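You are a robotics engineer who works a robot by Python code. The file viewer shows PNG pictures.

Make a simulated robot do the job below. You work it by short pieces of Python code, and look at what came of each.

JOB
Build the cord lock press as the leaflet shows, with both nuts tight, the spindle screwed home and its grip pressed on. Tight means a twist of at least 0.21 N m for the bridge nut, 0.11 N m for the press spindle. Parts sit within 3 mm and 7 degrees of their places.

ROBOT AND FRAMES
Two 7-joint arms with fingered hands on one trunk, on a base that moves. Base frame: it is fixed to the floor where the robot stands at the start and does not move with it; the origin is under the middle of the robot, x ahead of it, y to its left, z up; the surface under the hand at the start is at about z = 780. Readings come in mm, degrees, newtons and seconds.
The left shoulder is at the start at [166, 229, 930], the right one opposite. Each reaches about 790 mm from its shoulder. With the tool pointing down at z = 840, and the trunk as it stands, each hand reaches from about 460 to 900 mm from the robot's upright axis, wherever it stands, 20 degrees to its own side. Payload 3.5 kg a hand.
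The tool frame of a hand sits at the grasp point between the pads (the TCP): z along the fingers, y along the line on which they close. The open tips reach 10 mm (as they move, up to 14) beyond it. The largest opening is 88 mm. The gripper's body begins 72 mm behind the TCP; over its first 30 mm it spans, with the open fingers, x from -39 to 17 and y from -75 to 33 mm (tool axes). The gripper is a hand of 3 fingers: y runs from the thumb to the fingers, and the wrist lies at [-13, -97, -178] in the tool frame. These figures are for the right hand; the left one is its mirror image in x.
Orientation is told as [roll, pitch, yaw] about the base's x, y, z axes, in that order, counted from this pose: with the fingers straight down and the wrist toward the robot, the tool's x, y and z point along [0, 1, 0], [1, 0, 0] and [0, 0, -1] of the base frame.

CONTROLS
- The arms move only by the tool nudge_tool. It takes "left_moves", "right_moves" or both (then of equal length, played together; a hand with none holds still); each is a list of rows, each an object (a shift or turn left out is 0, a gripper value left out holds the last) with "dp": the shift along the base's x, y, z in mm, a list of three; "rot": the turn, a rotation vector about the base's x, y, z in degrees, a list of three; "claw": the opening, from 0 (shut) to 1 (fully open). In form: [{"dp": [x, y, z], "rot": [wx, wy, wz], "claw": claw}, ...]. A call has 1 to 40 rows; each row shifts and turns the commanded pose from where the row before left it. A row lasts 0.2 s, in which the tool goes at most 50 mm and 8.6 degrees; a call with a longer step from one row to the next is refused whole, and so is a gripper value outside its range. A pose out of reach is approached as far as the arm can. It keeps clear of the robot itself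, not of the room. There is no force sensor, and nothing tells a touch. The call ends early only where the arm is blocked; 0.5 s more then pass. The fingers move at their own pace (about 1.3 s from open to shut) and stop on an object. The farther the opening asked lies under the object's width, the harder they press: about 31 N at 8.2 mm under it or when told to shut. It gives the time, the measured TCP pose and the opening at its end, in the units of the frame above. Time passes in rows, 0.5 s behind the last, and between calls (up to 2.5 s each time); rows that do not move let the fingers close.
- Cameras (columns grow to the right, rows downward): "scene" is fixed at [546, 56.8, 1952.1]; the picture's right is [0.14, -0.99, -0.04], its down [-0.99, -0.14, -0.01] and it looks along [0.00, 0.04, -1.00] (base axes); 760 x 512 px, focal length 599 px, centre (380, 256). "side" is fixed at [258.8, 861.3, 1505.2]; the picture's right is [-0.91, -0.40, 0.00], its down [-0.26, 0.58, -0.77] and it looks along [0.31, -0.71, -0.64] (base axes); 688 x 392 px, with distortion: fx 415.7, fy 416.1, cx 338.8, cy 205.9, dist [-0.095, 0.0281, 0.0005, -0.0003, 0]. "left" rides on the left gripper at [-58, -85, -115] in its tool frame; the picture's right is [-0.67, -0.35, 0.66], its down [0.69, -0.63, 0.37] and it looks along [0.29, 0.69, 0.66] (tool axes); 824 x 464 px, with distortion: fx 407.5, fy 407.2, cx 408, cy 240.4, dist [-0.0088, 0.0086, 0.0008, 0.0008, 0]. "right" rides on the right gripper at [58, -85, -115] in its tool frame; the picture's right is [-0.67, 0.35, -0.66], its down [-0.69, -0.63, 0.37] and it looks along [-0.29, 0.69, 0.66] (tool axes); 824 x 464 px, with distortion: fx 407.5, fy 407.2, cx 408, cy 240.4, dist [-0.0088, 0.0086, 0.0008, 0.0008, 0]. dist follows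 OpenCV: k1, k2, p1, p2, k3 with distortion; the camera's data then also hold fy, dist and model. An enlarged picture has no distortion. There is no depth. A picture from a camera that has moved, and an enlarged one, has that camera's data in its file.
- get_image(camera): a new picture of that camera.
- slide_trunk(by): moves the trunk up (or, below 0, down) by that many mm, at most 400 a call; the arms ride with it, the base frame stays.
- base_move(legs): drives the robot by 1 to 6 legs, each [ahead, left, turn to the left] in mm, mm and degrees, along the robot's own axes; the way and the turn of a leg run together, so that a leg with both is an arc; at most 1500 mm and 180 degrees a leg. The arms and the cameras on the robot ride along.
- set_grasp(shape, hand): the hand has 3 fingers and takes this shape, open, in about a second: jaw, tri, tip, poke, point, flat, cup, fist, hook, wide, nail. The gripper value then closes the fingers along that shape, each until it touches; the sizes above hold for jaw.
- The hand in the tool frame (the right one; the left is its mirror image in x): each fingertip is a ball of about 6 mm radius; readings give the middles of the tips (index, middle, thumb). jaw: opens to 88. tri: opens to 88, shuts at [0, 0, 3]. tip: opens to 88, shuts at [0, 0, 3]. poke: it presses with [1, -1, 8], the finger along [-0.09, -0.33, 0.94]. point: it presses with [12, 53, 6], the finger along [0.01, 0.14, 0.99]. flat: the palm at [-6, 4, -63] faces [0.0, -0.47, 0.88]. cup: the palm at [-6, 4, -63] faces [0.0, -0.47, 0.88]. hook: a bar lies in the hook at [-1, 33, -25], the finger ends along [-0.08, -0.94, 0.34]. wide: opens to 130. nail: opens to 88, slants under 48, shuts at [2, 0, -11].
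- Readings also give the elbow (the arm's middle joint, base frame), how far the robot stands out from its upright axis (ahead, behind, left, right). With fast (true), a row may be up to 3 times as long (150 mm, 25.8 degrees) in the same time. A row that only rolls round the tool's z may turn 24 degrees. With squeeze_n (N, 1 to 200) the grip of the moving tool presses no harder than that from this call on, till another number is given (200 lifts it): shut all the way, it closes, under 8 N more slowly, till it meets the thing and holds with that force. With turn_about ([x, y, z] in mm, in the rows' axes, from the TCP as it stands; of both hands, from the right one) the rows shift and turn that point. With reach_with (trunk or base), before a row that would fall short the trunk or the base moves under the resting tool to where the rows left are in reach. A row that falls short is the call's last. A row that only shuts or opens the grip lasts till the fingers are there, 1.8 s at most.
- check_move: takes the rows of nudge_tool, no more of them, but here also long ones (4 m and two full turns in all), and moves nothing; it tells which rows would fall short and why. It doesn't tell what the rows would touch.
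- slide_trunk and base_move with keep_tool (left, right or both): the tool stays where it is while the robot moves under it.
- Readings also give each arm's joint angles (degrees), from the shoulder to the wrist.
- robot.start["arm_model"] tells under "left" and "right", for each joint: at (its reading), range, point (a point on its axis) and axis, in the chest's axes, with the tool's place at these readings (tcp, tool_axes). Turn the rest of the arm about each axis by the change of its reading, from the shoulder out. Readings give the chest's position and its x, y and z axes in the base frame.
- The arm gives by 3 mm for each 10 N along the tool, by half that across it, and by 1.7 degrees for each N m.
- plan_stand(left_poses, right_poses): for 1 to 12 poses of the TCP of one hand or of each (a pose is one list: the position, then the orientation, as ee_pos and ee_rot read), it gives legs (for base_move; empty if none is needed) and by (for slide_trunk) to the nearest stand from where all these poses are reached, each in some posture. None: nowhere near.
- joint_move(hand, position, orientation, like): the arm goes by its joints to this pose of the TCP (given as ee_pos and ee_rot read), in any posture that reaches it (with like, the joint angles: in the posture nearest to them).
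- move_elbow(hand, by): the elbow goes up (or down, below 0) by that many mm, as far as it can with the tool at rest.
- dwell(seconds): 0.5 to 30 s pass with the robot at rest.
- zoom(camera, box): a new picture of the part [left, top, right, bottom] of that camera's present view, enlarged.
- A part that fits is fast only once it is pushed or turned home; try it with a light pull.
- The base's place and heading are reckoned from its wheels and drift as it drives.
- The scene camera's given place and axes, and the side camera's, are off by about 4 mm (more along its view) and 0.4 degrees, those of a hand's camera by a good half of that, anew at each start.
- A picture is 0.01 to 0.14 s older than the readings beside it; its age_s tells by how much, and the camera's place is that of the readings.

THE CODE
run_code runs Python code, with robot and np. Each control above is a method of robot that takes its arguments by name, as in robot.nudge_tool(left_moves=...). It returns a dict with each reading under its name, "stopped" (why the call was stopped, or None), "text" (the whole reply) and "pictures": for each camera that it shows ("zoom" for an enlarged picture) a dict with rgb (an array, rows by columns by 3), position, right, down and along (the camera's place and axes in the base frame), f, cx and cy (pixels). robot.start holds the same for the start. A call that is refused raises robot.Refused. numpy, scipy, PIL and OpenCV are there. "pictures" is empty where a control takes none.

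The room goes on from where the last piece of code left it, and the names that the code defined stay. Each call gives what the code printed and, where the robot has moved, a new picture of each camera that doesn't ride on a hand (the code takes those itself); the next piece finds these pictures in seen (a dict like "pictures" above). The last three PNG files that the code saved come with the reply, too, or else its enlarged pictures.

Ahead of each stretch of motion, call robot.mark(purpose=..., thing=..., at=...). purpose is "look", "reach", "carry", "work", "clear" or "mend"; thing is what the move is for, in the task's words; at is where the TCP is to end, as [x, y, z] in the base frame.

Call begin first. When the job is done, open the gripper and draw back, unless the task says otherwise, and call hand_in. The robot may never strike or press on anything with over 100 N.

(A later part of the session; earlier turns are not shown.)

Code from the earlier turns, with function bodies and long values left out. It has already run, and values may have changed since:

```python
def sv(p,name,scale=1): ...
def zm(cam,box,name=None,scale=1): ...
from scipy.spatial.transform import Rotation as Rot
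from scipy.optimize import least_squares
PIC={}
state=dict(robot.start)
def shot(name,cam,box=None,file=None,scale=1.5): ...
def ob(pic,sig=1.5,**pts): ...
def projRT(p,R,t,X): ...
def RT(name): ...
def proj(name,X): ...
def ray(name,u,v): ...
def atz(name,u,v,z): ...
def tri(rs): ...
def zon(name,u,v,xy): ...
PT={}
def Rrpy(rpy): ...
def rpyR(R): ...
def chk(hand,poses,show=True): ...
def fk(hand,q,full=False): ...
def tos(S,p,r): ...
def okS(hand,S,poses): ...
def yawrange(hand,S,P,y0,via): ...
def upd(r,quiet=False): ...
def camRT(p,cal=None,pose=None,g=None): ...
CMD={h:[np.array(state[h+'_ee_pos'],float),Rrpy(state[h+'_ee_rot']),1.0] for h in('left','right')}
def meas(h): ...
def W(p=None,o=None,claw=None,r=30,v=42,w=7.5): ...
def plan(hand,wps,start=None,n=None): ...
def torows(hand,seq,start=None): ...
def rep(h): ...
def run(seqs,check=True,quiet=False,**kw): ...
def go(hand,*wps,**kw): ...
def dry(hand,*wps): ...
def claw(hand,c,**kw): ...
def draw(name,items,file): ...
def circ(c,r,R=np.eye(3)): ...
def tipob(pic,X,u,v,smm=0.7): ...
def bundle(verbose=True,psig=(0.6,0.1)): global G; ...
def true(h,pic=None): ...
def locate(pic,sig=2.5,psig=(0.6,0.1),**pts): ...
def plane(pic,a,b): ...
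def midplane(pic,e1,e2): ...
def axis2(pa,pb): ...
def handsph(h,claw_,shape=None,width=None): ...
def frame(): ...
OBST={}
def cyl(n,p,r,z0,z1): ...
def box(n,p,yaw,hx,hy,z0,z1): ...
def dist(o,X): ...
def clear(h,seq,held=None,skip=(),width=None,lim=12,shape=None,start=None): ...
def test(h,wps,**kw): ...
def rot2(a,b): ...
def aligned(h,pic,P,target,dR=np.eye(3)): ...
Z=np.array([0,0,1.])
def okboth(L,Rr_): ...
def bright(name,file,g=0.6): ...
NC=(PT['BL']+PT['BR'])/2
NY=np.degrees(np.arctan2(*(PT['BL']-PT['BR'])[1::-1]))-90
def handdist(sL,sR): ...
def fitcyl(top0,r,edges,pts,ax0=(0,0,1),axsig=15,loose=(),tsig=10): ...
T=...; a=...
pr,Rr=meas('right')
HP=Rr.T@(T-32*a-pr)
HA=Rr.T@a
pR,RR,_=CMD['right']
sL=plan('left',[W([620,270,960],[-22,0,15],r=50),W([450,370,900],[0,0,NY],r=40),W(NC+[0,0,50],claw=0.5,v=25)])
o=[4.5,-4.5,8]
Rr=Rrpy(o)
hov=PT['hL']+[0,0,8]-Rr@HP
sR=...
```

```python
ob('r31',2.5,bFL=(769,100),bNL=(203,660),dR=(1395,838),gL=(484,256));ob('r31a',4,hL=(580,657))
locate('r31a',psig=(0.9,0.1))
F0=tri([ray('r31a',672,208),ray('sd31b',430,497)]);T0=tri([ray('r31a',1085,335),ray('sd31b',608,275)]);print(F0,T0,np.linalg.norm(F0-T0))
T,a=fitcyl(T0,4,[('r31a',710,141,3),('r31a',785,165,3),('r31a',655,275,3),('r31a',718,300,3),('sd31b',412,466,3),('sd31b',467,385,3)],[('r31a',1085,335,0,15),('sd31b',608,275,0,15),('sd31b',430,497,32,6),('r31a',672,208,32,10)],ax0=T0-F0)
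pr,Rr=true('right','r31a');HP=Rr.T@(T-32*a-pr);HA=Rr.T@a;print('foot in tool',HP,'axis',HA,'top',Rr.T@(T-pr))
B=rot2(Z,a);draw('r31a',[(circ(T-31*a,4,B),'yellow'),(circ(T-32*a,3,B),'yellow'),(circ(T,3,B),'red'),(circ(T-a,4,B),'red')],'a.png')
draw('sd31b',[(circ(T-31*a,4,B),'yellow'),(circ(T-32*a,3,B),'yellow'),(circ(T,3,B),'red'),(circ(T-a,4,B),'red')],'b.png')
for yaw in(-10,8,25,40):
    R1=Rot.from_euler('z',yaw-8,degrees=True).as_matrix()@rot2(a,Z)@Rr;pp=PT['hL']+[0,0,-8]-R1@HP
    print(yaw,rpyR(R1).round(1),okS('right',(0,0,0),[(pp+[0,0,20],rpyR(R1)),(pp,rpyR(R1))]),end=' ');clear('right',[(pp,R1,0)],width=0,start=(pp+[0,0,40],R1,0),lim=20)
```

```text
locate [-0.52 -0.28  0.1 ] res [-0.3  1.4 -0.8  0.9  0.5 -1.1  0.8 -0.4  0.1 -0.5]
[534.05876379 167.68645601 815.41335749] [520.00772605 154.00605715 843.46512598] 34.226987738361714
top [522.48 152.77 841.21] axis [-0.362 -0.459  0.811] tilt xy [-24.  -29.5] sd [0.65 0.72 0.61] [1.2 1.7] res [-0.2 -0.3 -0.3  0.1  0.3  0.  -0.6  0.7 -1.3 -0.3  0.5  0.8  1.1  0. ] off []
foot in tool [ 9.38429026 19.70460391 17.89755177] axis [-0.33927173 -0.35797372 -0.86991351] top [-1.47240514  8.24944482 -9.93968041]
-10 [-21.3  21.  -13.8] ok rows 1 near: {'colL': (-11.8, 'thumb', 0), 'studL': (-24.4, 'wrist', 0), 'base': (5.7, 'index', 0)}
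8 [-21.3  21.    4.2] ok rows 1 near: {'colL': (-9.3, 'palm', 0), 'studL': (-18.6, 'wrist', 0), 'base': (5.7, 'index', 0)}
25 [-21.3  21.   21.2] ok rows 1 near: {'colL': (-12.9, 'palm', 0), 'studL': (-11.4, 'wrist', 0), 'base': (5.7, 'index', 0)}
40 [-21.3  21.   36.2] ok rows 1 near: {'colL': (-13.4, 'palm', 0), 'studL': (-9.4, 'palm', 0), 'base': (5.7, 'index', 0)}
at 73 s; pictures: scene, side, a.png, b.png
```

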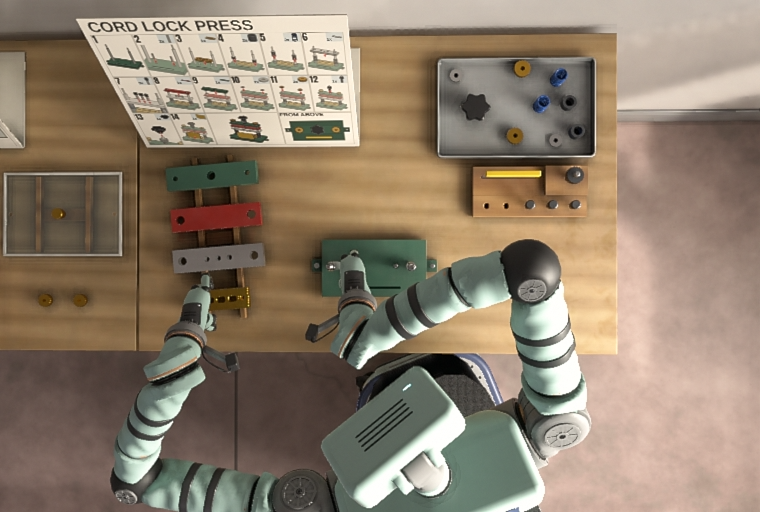

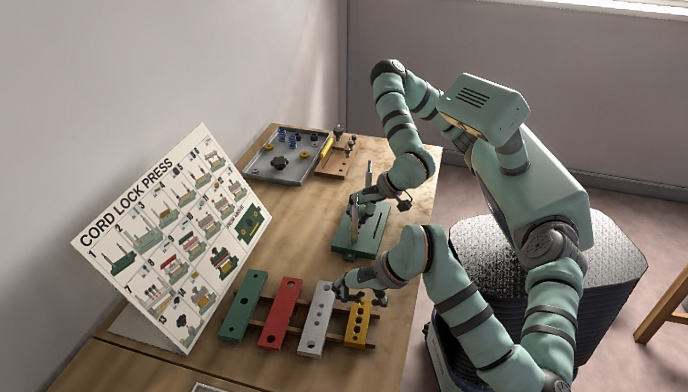

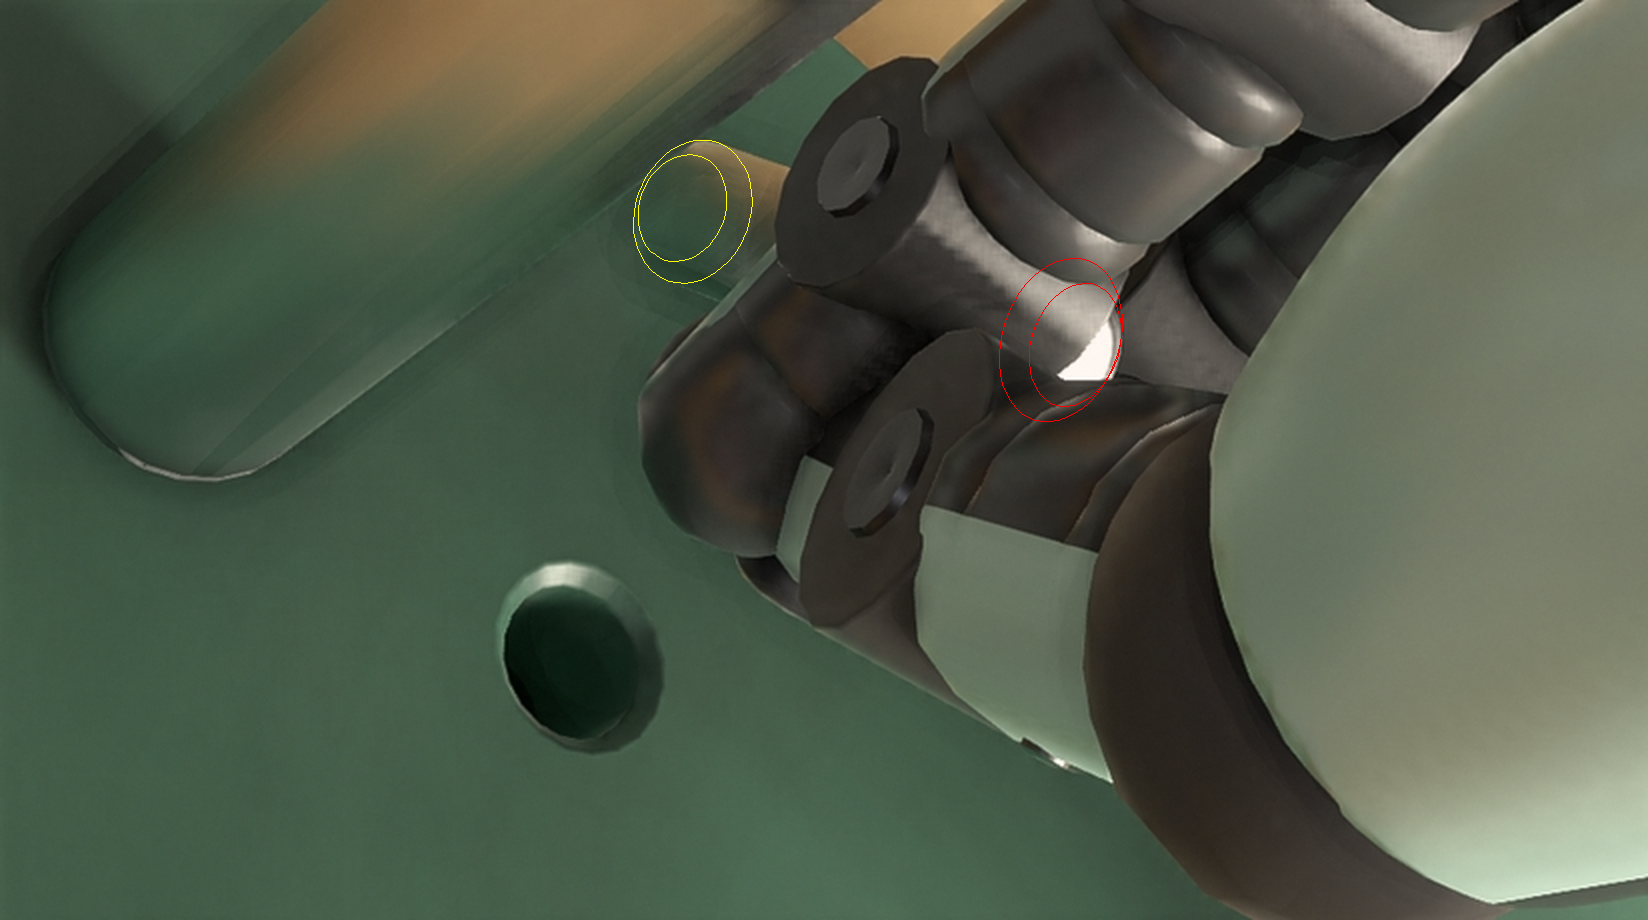

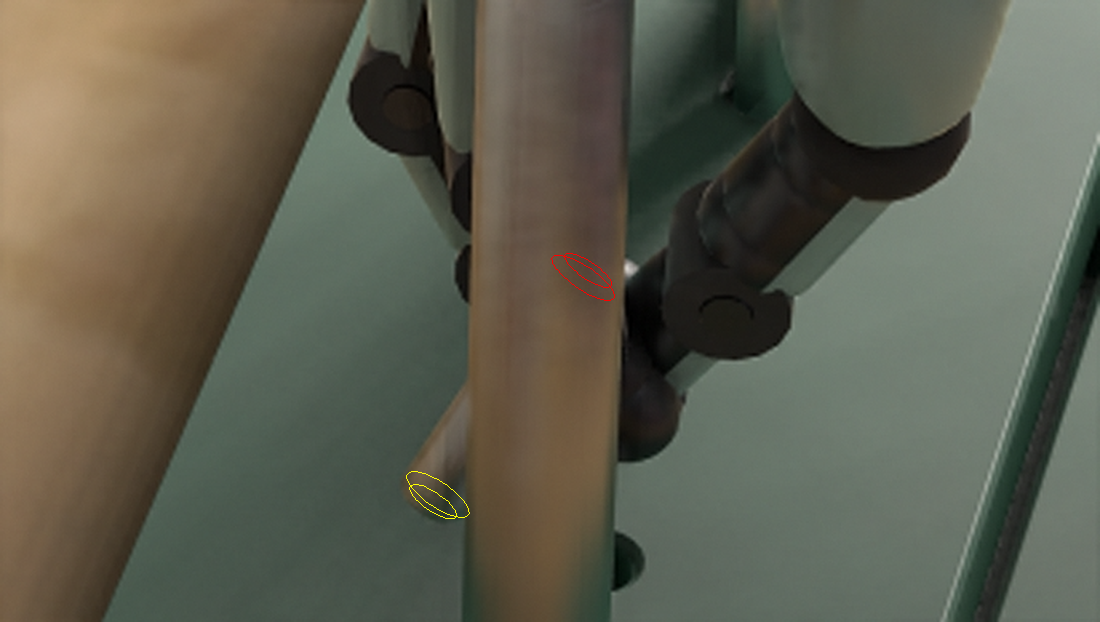

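```python
for yaw in range(-70,171,15):
    R1=Rot.from_euler('z',yaw-8,degrees=True).as_matrix()@rot2(a,Z)@Rr;pp=PT['hL']+[0,0,-8]-R1@HP
    print(yaw,rpyR(R1).round(0),okS('right',(0,0,0),[(pp+[0,0,20],rpyR(R1)),(pp,rpyR(R1))]),end=' ');clear('right',[(pp,R1,0)],width=0,start=(pp+[0,0,20],R1,0),lim=20)
```

```text
-70 [-21.  21. -74.] row 1, 2 joint 5, 7 at its end (1 is  rows 1 near: {'colL': (-11.8, 'thumb', 0), 'studL': (-12.9, 'wrist', 0), 'base': (5.7, 'index', 0)}
-55 [-21.  21. -59.] row 1, 2 joint 5, 7 at its end (1 is  rows 1 near: {'colL': (-15.4, 'thumb', 0), 'studL': (-19.1, 'wrist', 0), 'base': (5.7, 'index', 0)}
-40 [-21.  21. -44.] row 1, 2 joint 5, 7 at its end (1 is  rows 1 near: {'colL': (-19.0, 'thumb', 0), 'studL': (-24.0, 'wrist', 0), 'base': (5.7, 'index', 0)}
-25 [-21.  21. -29.] row 1, 2 joint 5, 7 at its end (1 is  rows 1 near: {'colL': (-17.2, 'thumb', 0), 'studL': (-25.9, 'wrist', 0), 'base': (5.7, 'index', 0)}
-10 [-21.  21. -14.] ok rows 1 near: {'colL': (-11.8, 'thumb', 0), 'studL': (-24.4, 'wrist', 0), 'base': (5.7, 'index', 0)}
5 [-21.  21.   1.] ok rows 1 near: {'colL': (-9.3, 'palm', 0), 'studL': (-19.8, 'wrist', 0), 'base': (5.7, 'index', 0)}
20 [-21.  21.  16.] ok rows 1 near: {'colL': (-11.2, 'palm', 0), 'studL': (-13.6, 'wrist', 0), 'base': (5.7, 'index', 0)}
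35 [-21.  21.  31.] ok rows 1 near: {'colL': (-14.1, 'palm', 0), 'studL': (-10.1, 'palm', 0), 'base': (5.7, 'index', 0)}
50 [-21.  21.  46.] ok rows 1 near: {'colL': (-10.6, 'palm', 0), 'studL': (-6.6, 'palm', 0), 'base': (5.7, 'index', 0)}
65 [-21.  21.  61.] ok rows 1 near: {'colL': (-15.4, 'index', 0), 'studL': (-9.9, 'palm', 0), 'base': (5.7, 'index', 0)}
80 [-21.  21.  76.] ok rows 1 near: {'colL': (-14.4, 'palm', 0), 'studL': (-10.4, 'palm', 0), 'base': (5.7, 'index', 0)}
95 [-21.  21.  91.] ok rows 1 near: {'colL': (-17.0, 'palm', 0), 'studL': (-13.0, 'palm', 0), 'base': (5.7, 'index', 0)}
110 [-21.  21. 106.] ok rows 1 near: {'colL': (-12.8, 'middle', 0), 'studL': (-7.2, 'palm', 0), 'base': (5.7, 'index', 0)}
125 [-21.  21. 121.] ok rows 1 near: {'colL': (-10.3, 'middle', 0), 'studL': (0.1, 'palm', 0), 'base': (5.7, 'index', 0)}
140 [-21.  21. 136.] ok rows 1 near: {'colL': (-4.5, 'middle', 0), 'studL': (7.4, 'palm', 0), 'studR': (14.8, 'camera', 0), 'base': (5.7, 'index', 0), 'colR': (20.0, 'camera', 0)}
155 [-21.  21. 151.] ok rows 1 near: {'colL': (-0.5, 'middle', 0), 'studL': (14.3, 'palm', 0), 'colR': (4.8, 'camera', 0), 'studR': (-12.7, 'camera', 0), 'base': (5.7, 'index', 0)}
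170 [-21.  21. 166.] ok rows 1 near: {'colL': (2.1, 'middle', 0), 'studL': (18.7, 'palm', 0), 'studR': (-2.9, 'camera', 0), 'base': (5.7, 'index', 0), 'colR': (8.3, 'camera', 0)}
at 73 s; pictures: scene, side
```

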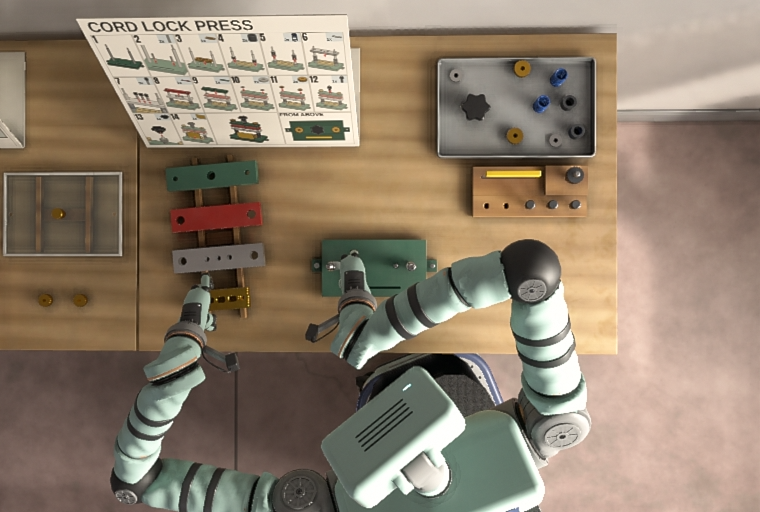

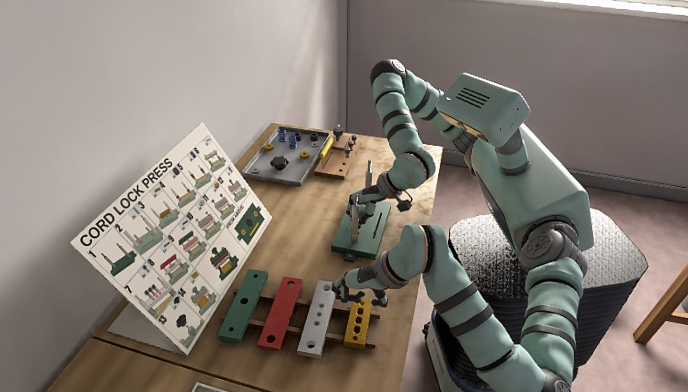

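```python
def mincl(h,pp,R1,c,names,width=0):
    P,r,nm=handsph(h,c,None,width);X=pp+P@R1.T
    return min(((dist(OBST[n],X)-r).min(),n,nm[(dist(OBST[n],X)-r).argmin()]) for n in names)
for yaw in(-5,8,20,35,50,65):
    best=[]
    for lean in np.arange(-21,6,1.):
        for pitch in np.arange(5,35,2.):
            R1=Rrpy([lean,pitch,yaw]);pp=PT['hL']+[0,0,-3]-R1@HP
            cl=mincl('right',pp,R1,0,['colL','studL','colR','studR','base'])
            if cl[0]>3: best.append((round(np.degrees(np.arccos((R1@HA)[2])),1),lean,pitch,round(cl[0],1),cl[1:]))
    print(yaw,sorted(best)[:2])
```

```text
-5 [(np.float64(15.0), np.float64(-6.0), np.float64(17.0), np.float64(3.8), ('studL', 'wrist')), (np.float64(15.4), np.float64(-5.0), np.float64(19.0), np.float64(3.2), ('studL', 'wrist'))]
8 [(np.float64(14.5), np.float64(-6.0), np.float64(19.0), np.float64(4.0), ('colL', 'palm')), (np.float64(15.2), np.float64(-5.0), np.float64(21.0), np.float64(4.2), ('studL', 'wrist'))]
20 [(np.float64(15.2), np.float64(-5.0), np.float64(21.0), np.float64(4.4), ('colL', 'palm')), (np.float64(15.2), np.float64(-5.0), np.float64(23.0), np.float64(4.0), ('studL', 'wrist'))]
35 [(np.float64(16.4), np.float64(-4.0), np.float64(25.0), np.float64(4.1), ('colL', 'palm')), (np.float64(17.1), np.float64(-3.0), np.float64(21.0), np.float64(4.0), ('colL', 'palm'))]
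50 [(np.float64(18.9), np.float64(-1.0), np.float64(21.0), np.float64(3.7), ('colL', 'palm')), (np.float64(18.9), np.float64(-1.0), np.float64(23.0), np.float64(3.5), ('colL', 'palm'))]
65 [(np.float64(21.7), np.float64(2.0), np.float64(21.0), np.float64(3.5), ('colL', 'palm')), (np.float64(21.7), np.float64(2.0), np.float64(23.0), np.float64(3.9), ('colL', 'palm'))]
at 73 s; pictures: none, as the robot has not moved
```

```python
pr,Rr=true('right','r31a');err=pr-CMD['right'][0];print(err)
R1=Rrpy([-4,19,10]);pp=PT['hL']+[0,0,3.5]-R1@HP-err
robot.mark(purpose='carry',thing='dowel',at=(pp-[0,0,15]).tolist())
seq=test('right',[W(pp+[0,-2,6],R1,v=10,w=6,r=4),W(pp,v=5)],width=0,held=[(HP+HA*3,4)])
run({'right':seq})
shot('r32','right',[100,150,540,464],None,2);bright('r32','a.png',0.8)
shot('r32a','right',[300,250,460,370],None,2);bright('r32a','b.png')
shot('sd32b','side',[340,212,370,232],None,1.6);bright('sd32b','c.png',0.7)
```

```text
[-1.24044814  0.77994077 -1.26189032]
rows 7 near: {'colL': (8.3, 'index', 0), 'base': (4.0, 'held', 6), 'studL': (10.2, 'palm', 6)}
every row is in reach
right t 74.6 pos [510.8 142.7 826.7] rot [-4.1, 19.2, 10.0] err [ 0.1  0.8 -1. ] [-0.1  0.2  0. ] w 0.1 tips [[6.8, 0.3, 2.2], [-8.4, 2.8, 2.2], [1.0, 1.9, -0.4]]
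at 75 s; pictures: scene, side, a.png, b.png, c.png
```

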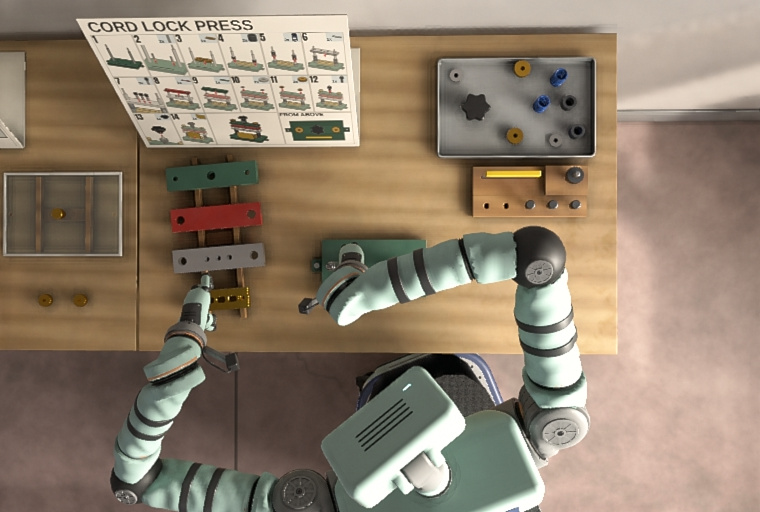

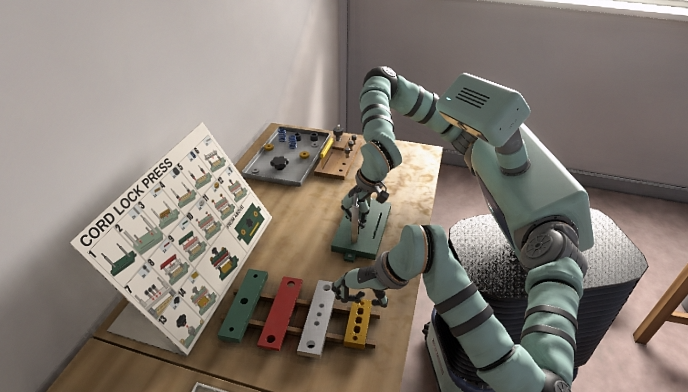

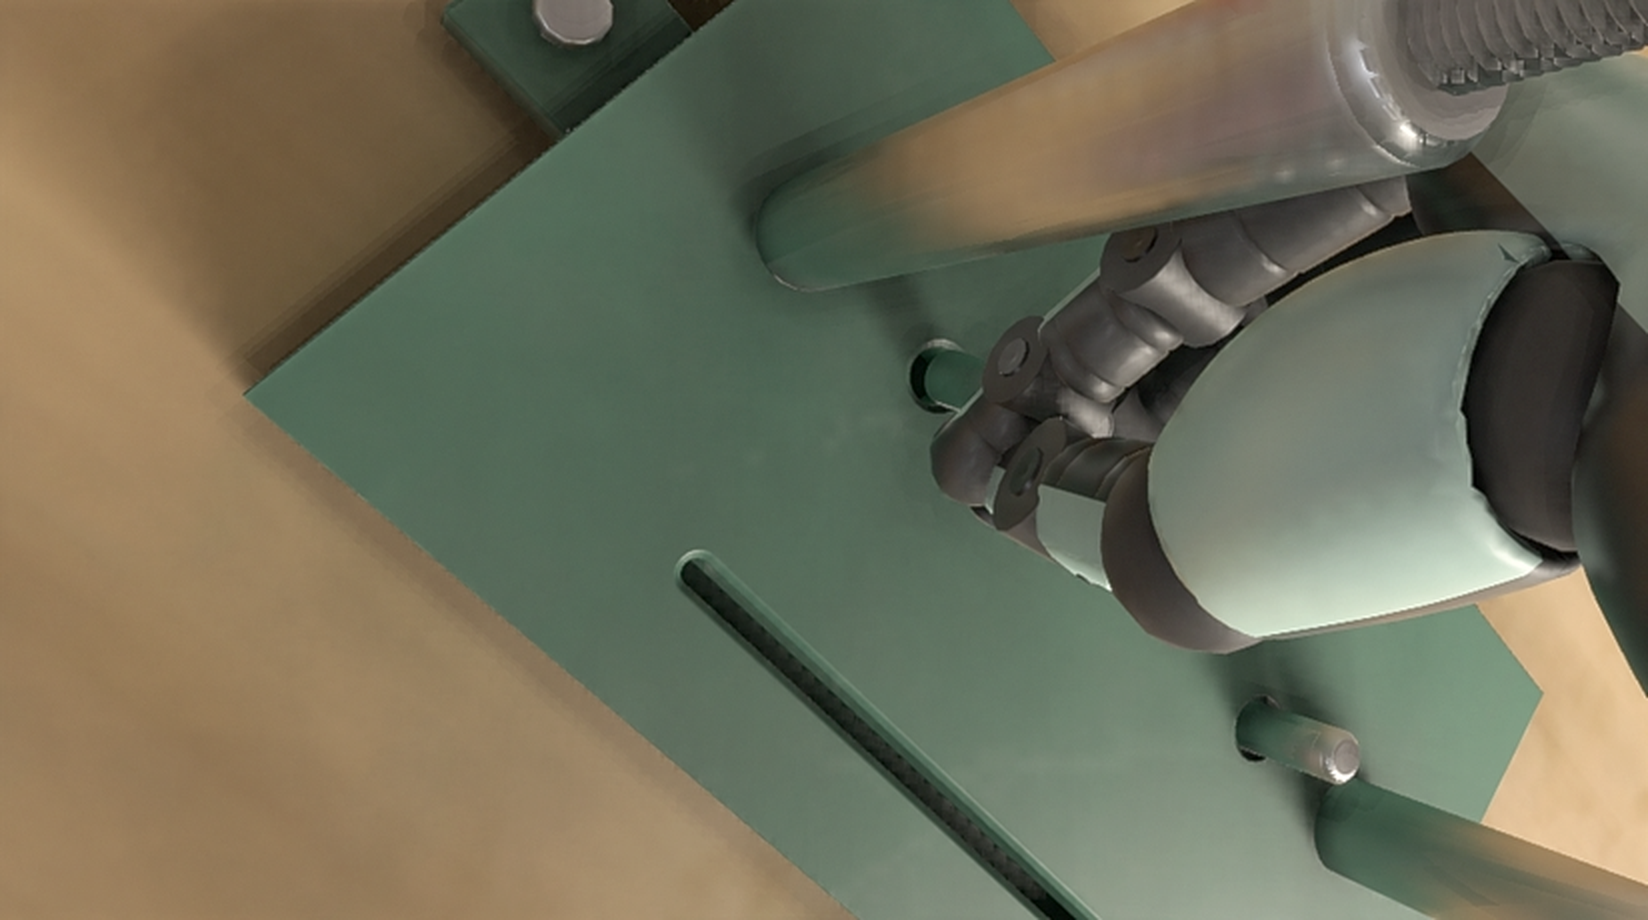

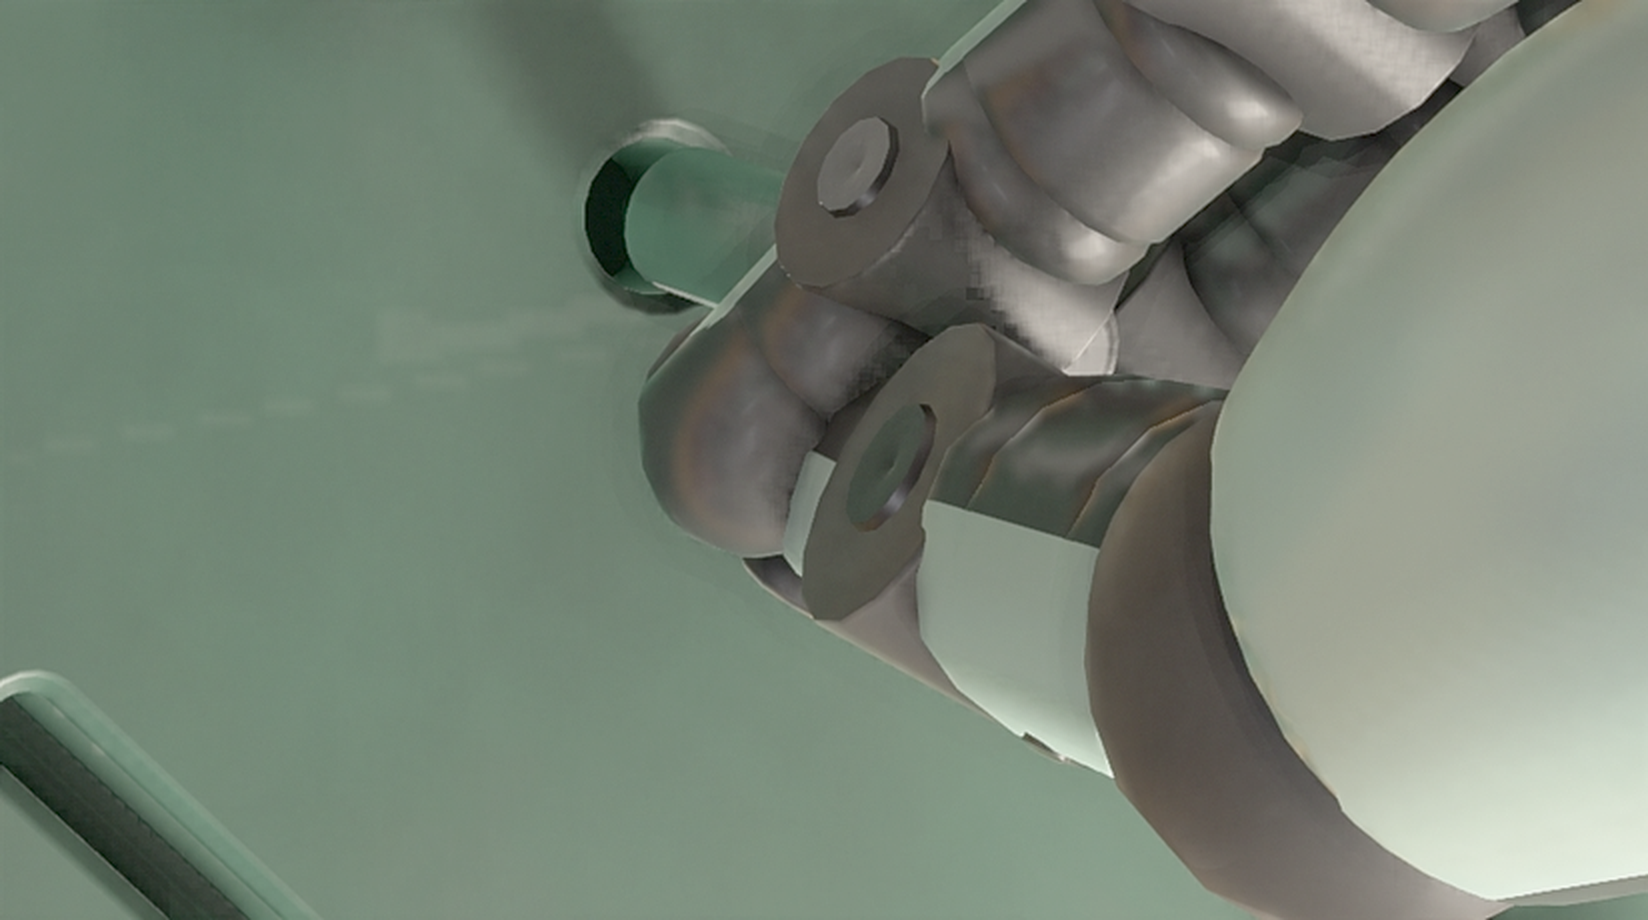

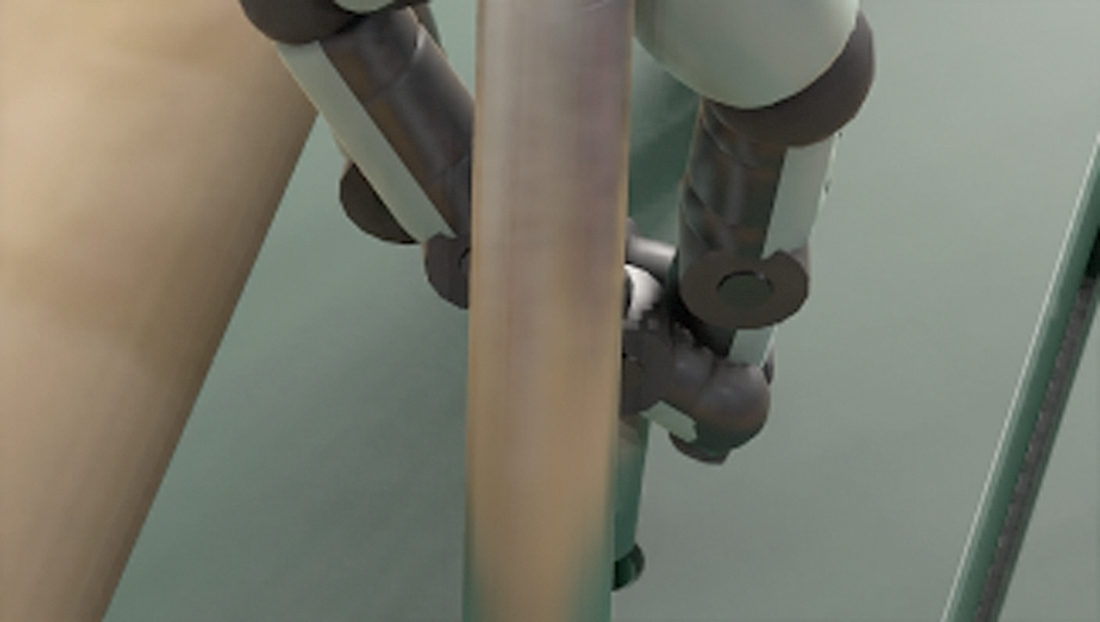

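```python
import inspect
shot('r33','right',None,'r33.png',2)
shot('r33a','right',[300,220,480,360],'r33a.png')
shot('sd33','side',[335,192,385,245],'sd33.png')
print(state['right_ee_pos'],state['right_ee_rot'],state['right_fingertips'])
```

```text
[510.8, 142.7, 826.7] [-4.1, 19.2, 10.0] [[6.8, 0.3, 2.2], [-8.4, 2.8, 2.2], [1.0, 1.9, -0.4]]
at 75 s; pictures: r33.png, r33a.png, sd33.png
```

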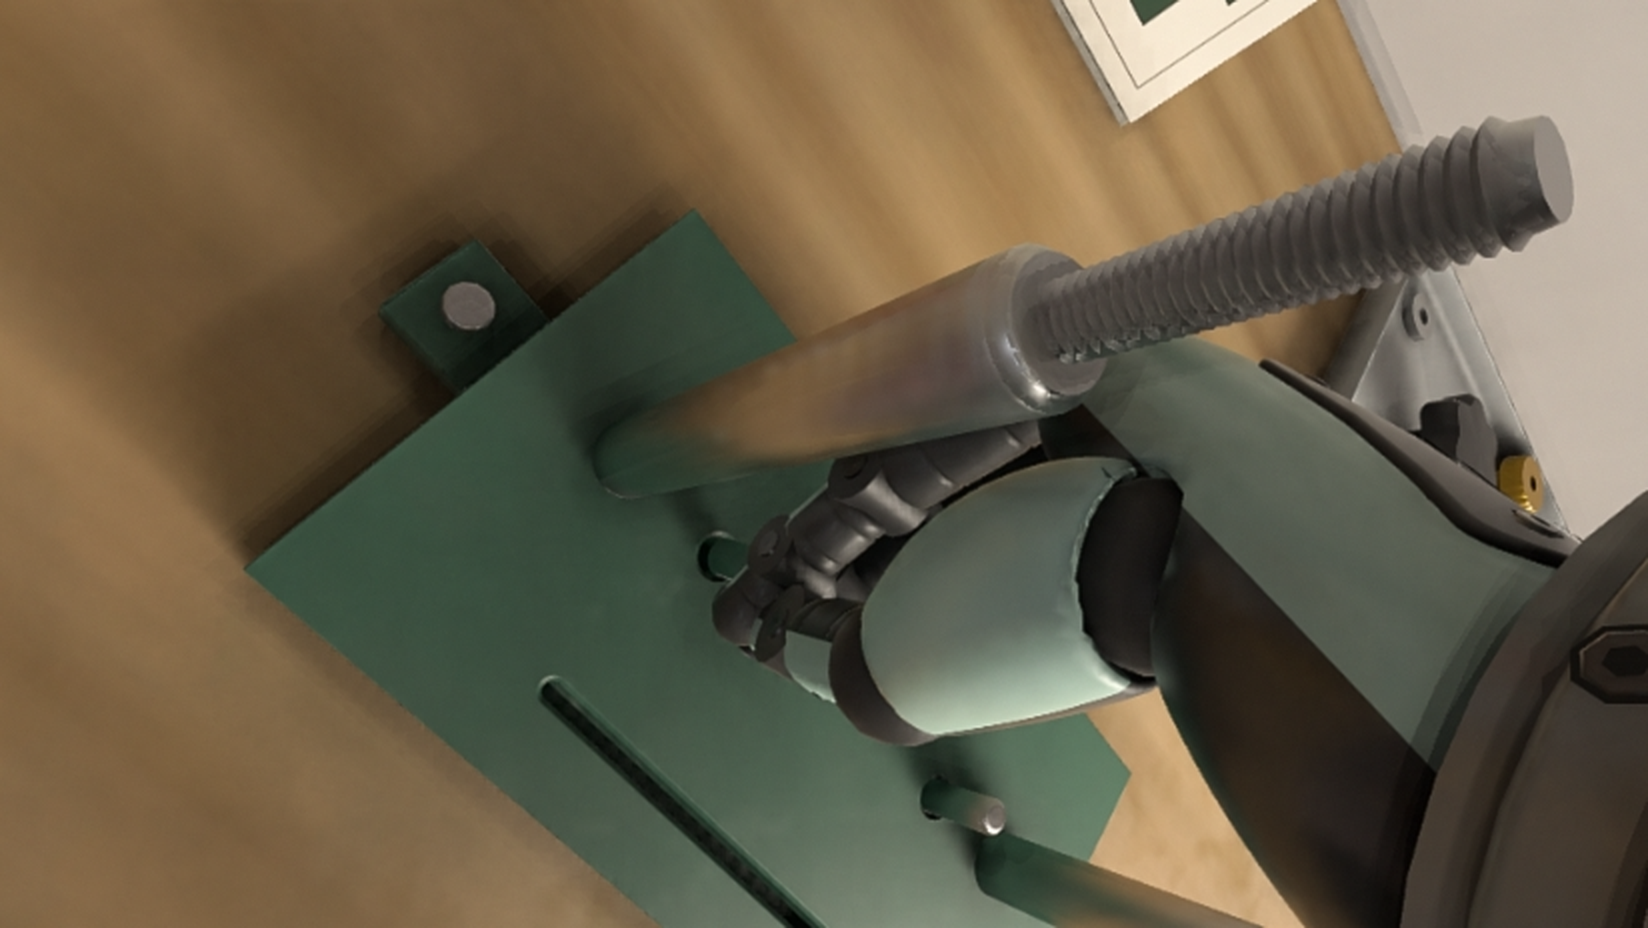

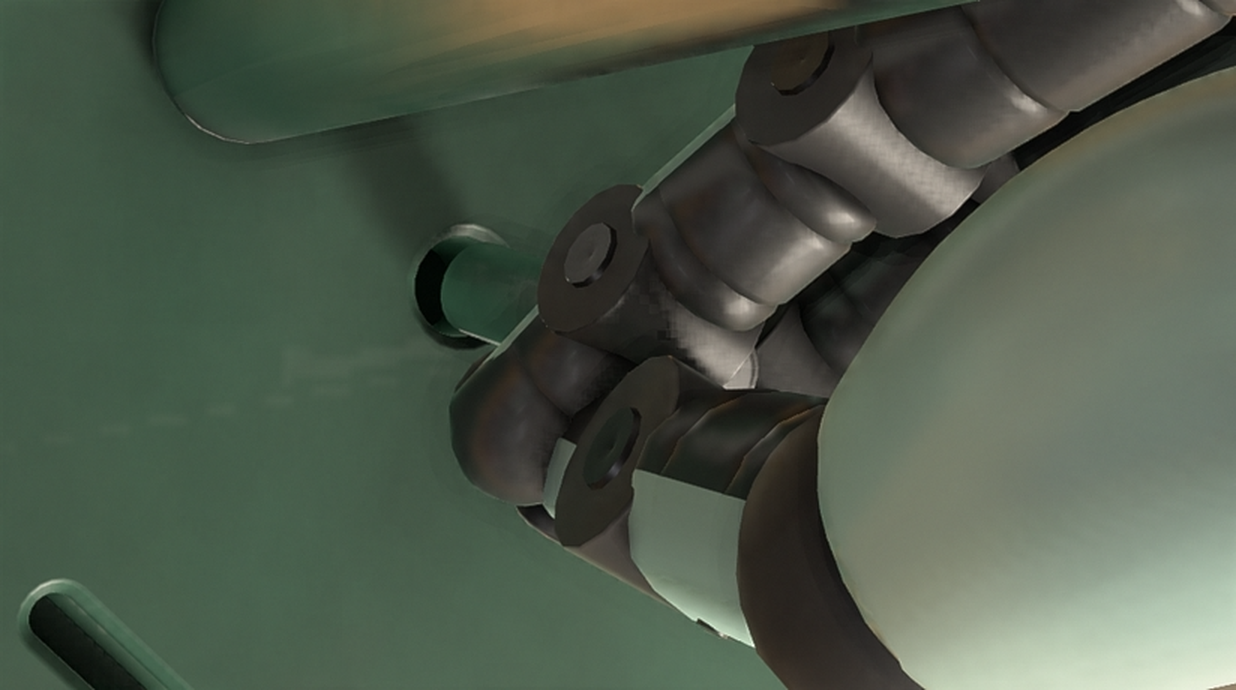

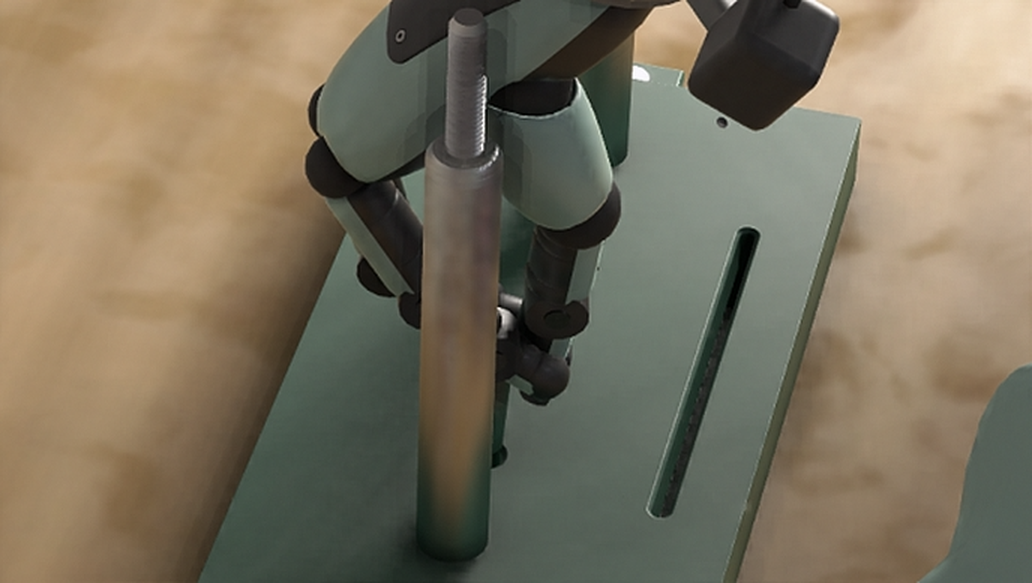

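```python
ob('r32a',2,hL=(662,215))
locate('r32',2.5,(1.2,0.15),bNL=(244,394),bFR=(1543,692),dR=(1345,756)) if False else None
print(PIC['r32']['scale'],PIC['r32a']['scale'],PIC['r32']['rgb'].shape,PIC['r33']['stamp'],PIC['r32']['stamp'])
print(HP,HA)
p,R=meas('right')
print('foot',p+R@HP,'axis',R@HA)
for k in ['bNL','bFL','bFR','dR','hL','sL']: print(k,proj('r33',PT[k]).round(0),proj('r32',PT[k]).round(0))
sv(PIC['r32'],'r32.png',PIC['r32']['scale']);sv(PIC['r32a'],'r32a.png',PIC['r32a']['scale'])
```

```text
2 2 (460, 824, 3) 35 35
[ 9.38429026 19.70460391 17.89755177] [-0.33927173 -0.35797372 -0.86991351]
foot [521.72371228 152.83144678 802.72741202] axis [ 0.00391118 -0.27977816  0.96005671]
bNL [[228. 573.]] [[221. 401.]]
bFL [[686. 209.]] [[ 892. -133.]]
bFR [[1128.  775.]] [[1538.  695.]]
dR [[990. 820.]] [[1337.  761.]]
hL [[710. 558.]] [[928. 378.]]
sL [[1532.  168.]] [[2128. -192.]]
at 75 s; pictures: r32.png, r32a.png
```

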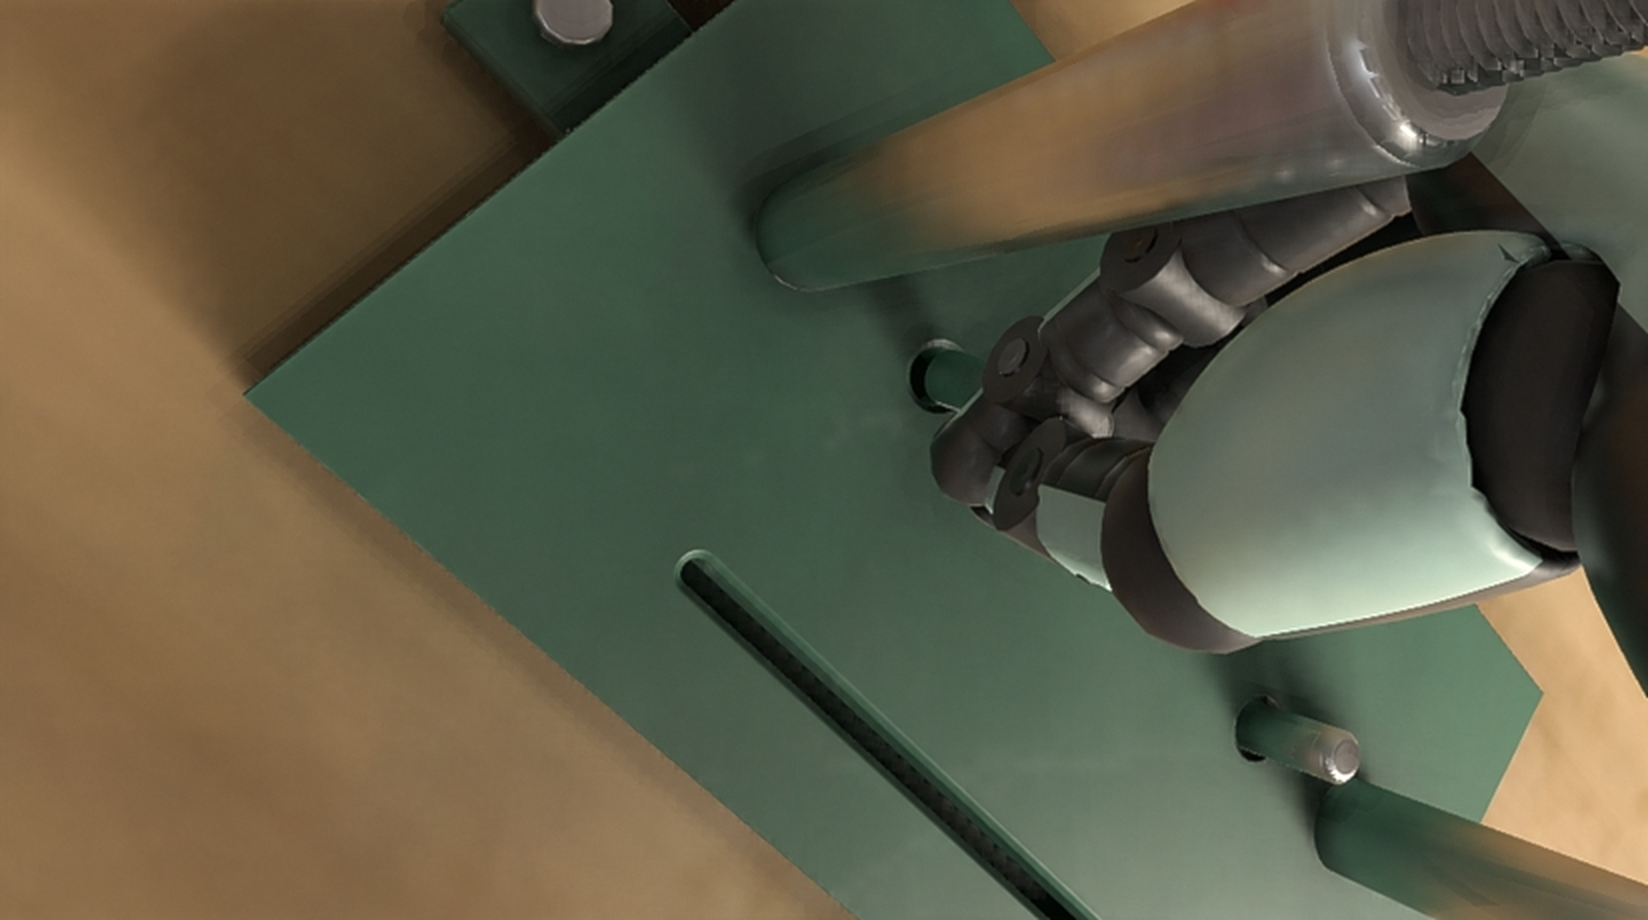

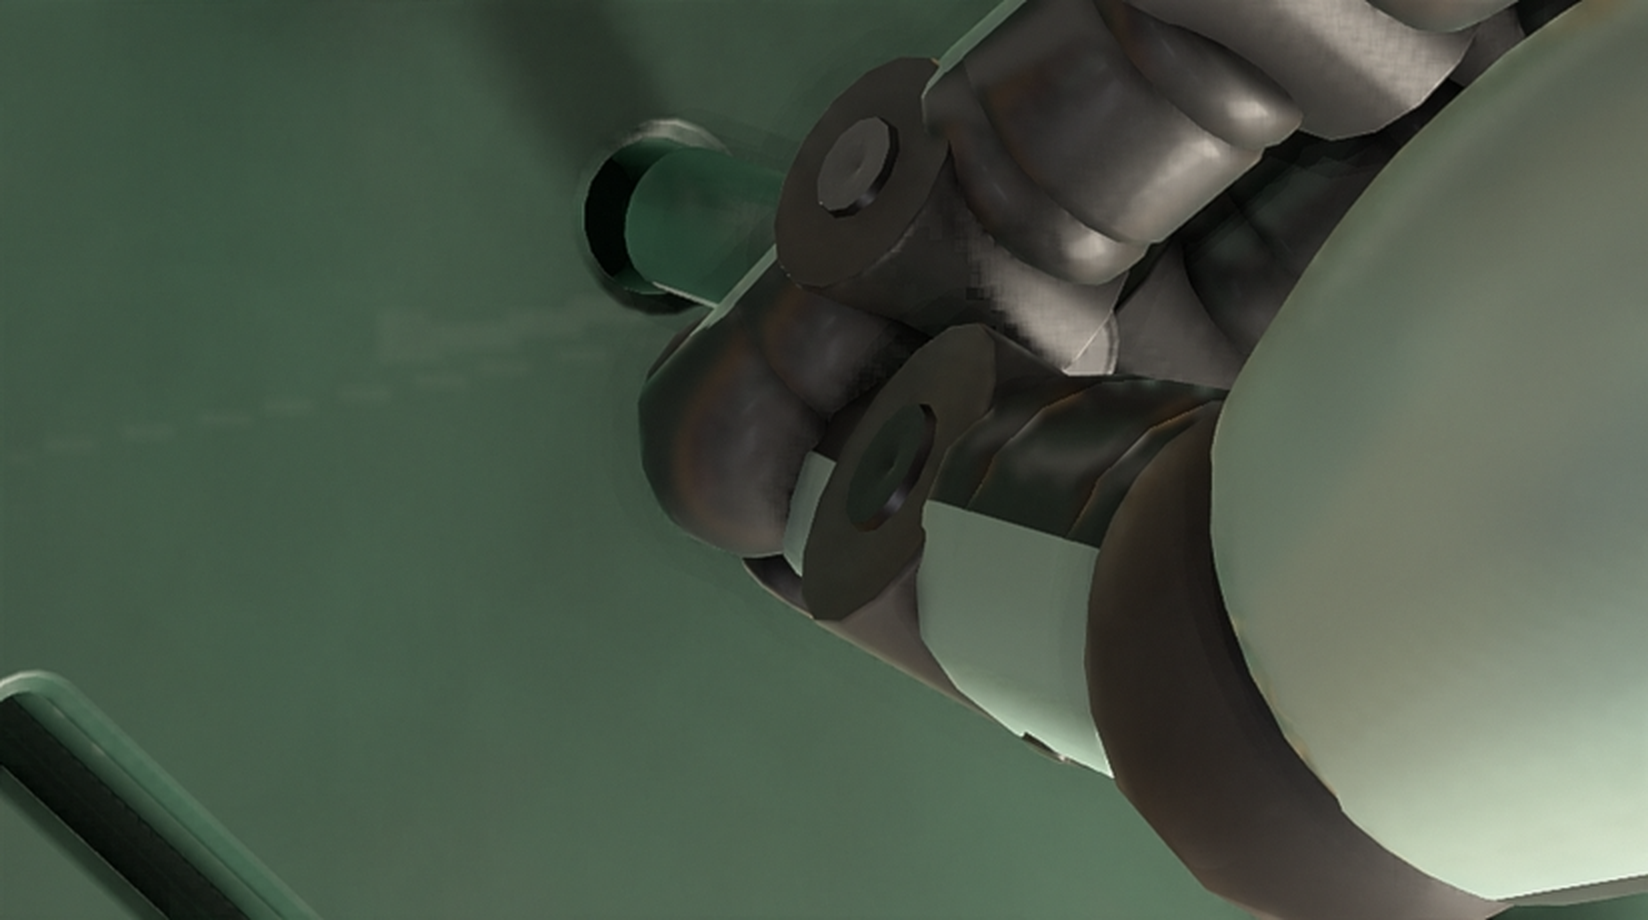

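```python
ob('r32',2.5,bNL=(244,394),bFR=(1543,692),dR=(1342,757))
ob('r33',2.0,bFL=(695,209),sL=(1552,170))
locate('r32a',2,(1.2,0.2),hL=(662,215))
p,R=true('right','r32a')
print(p, CMD['right'][0], rpyR(R))
foot=p+R@HP; ax=R@HA
print('foot',foot,'axis',ax,'hL',PT['hL'])
B=rot2(Z,ax)
draw('r32a',[(circ(foot+ax*1,4,B),'red'),(circ(foot+ax*31,4,B),'red'),(circ(PT['hL'],5.4),'yellow'),(circ(PT['hL']-[0,0,1.2],4.2),'yellow')],'a.png')
draw('sd33',[(circ(foot+ax*1,4,B),'red'),(circ(foot+ax*31,4,B),'red'),(circ(PT['hL'],5.4),'yellow')],'b.png')
```

```text
locate [-1.54  0.74 -0.23] res [-1.5  0.6 -0.1  0.7  1.1  0.3 -0.5 -0.2 -0.4  0.2  0.7 -0.6]
[509.26270167 143.43552177 826.46942163] [510.65002047 141.94787225 827.66533887] [-4.20779836 19.19849824 10.07731902]
foot [520.17453916 153.54661189 802.48283502] axis [ 0.00413798 -0.27809449  0.96054481] hL [520.41453748 152.90640128 798.988061  ]
at 75 s; pictures: a.png, b.png
```

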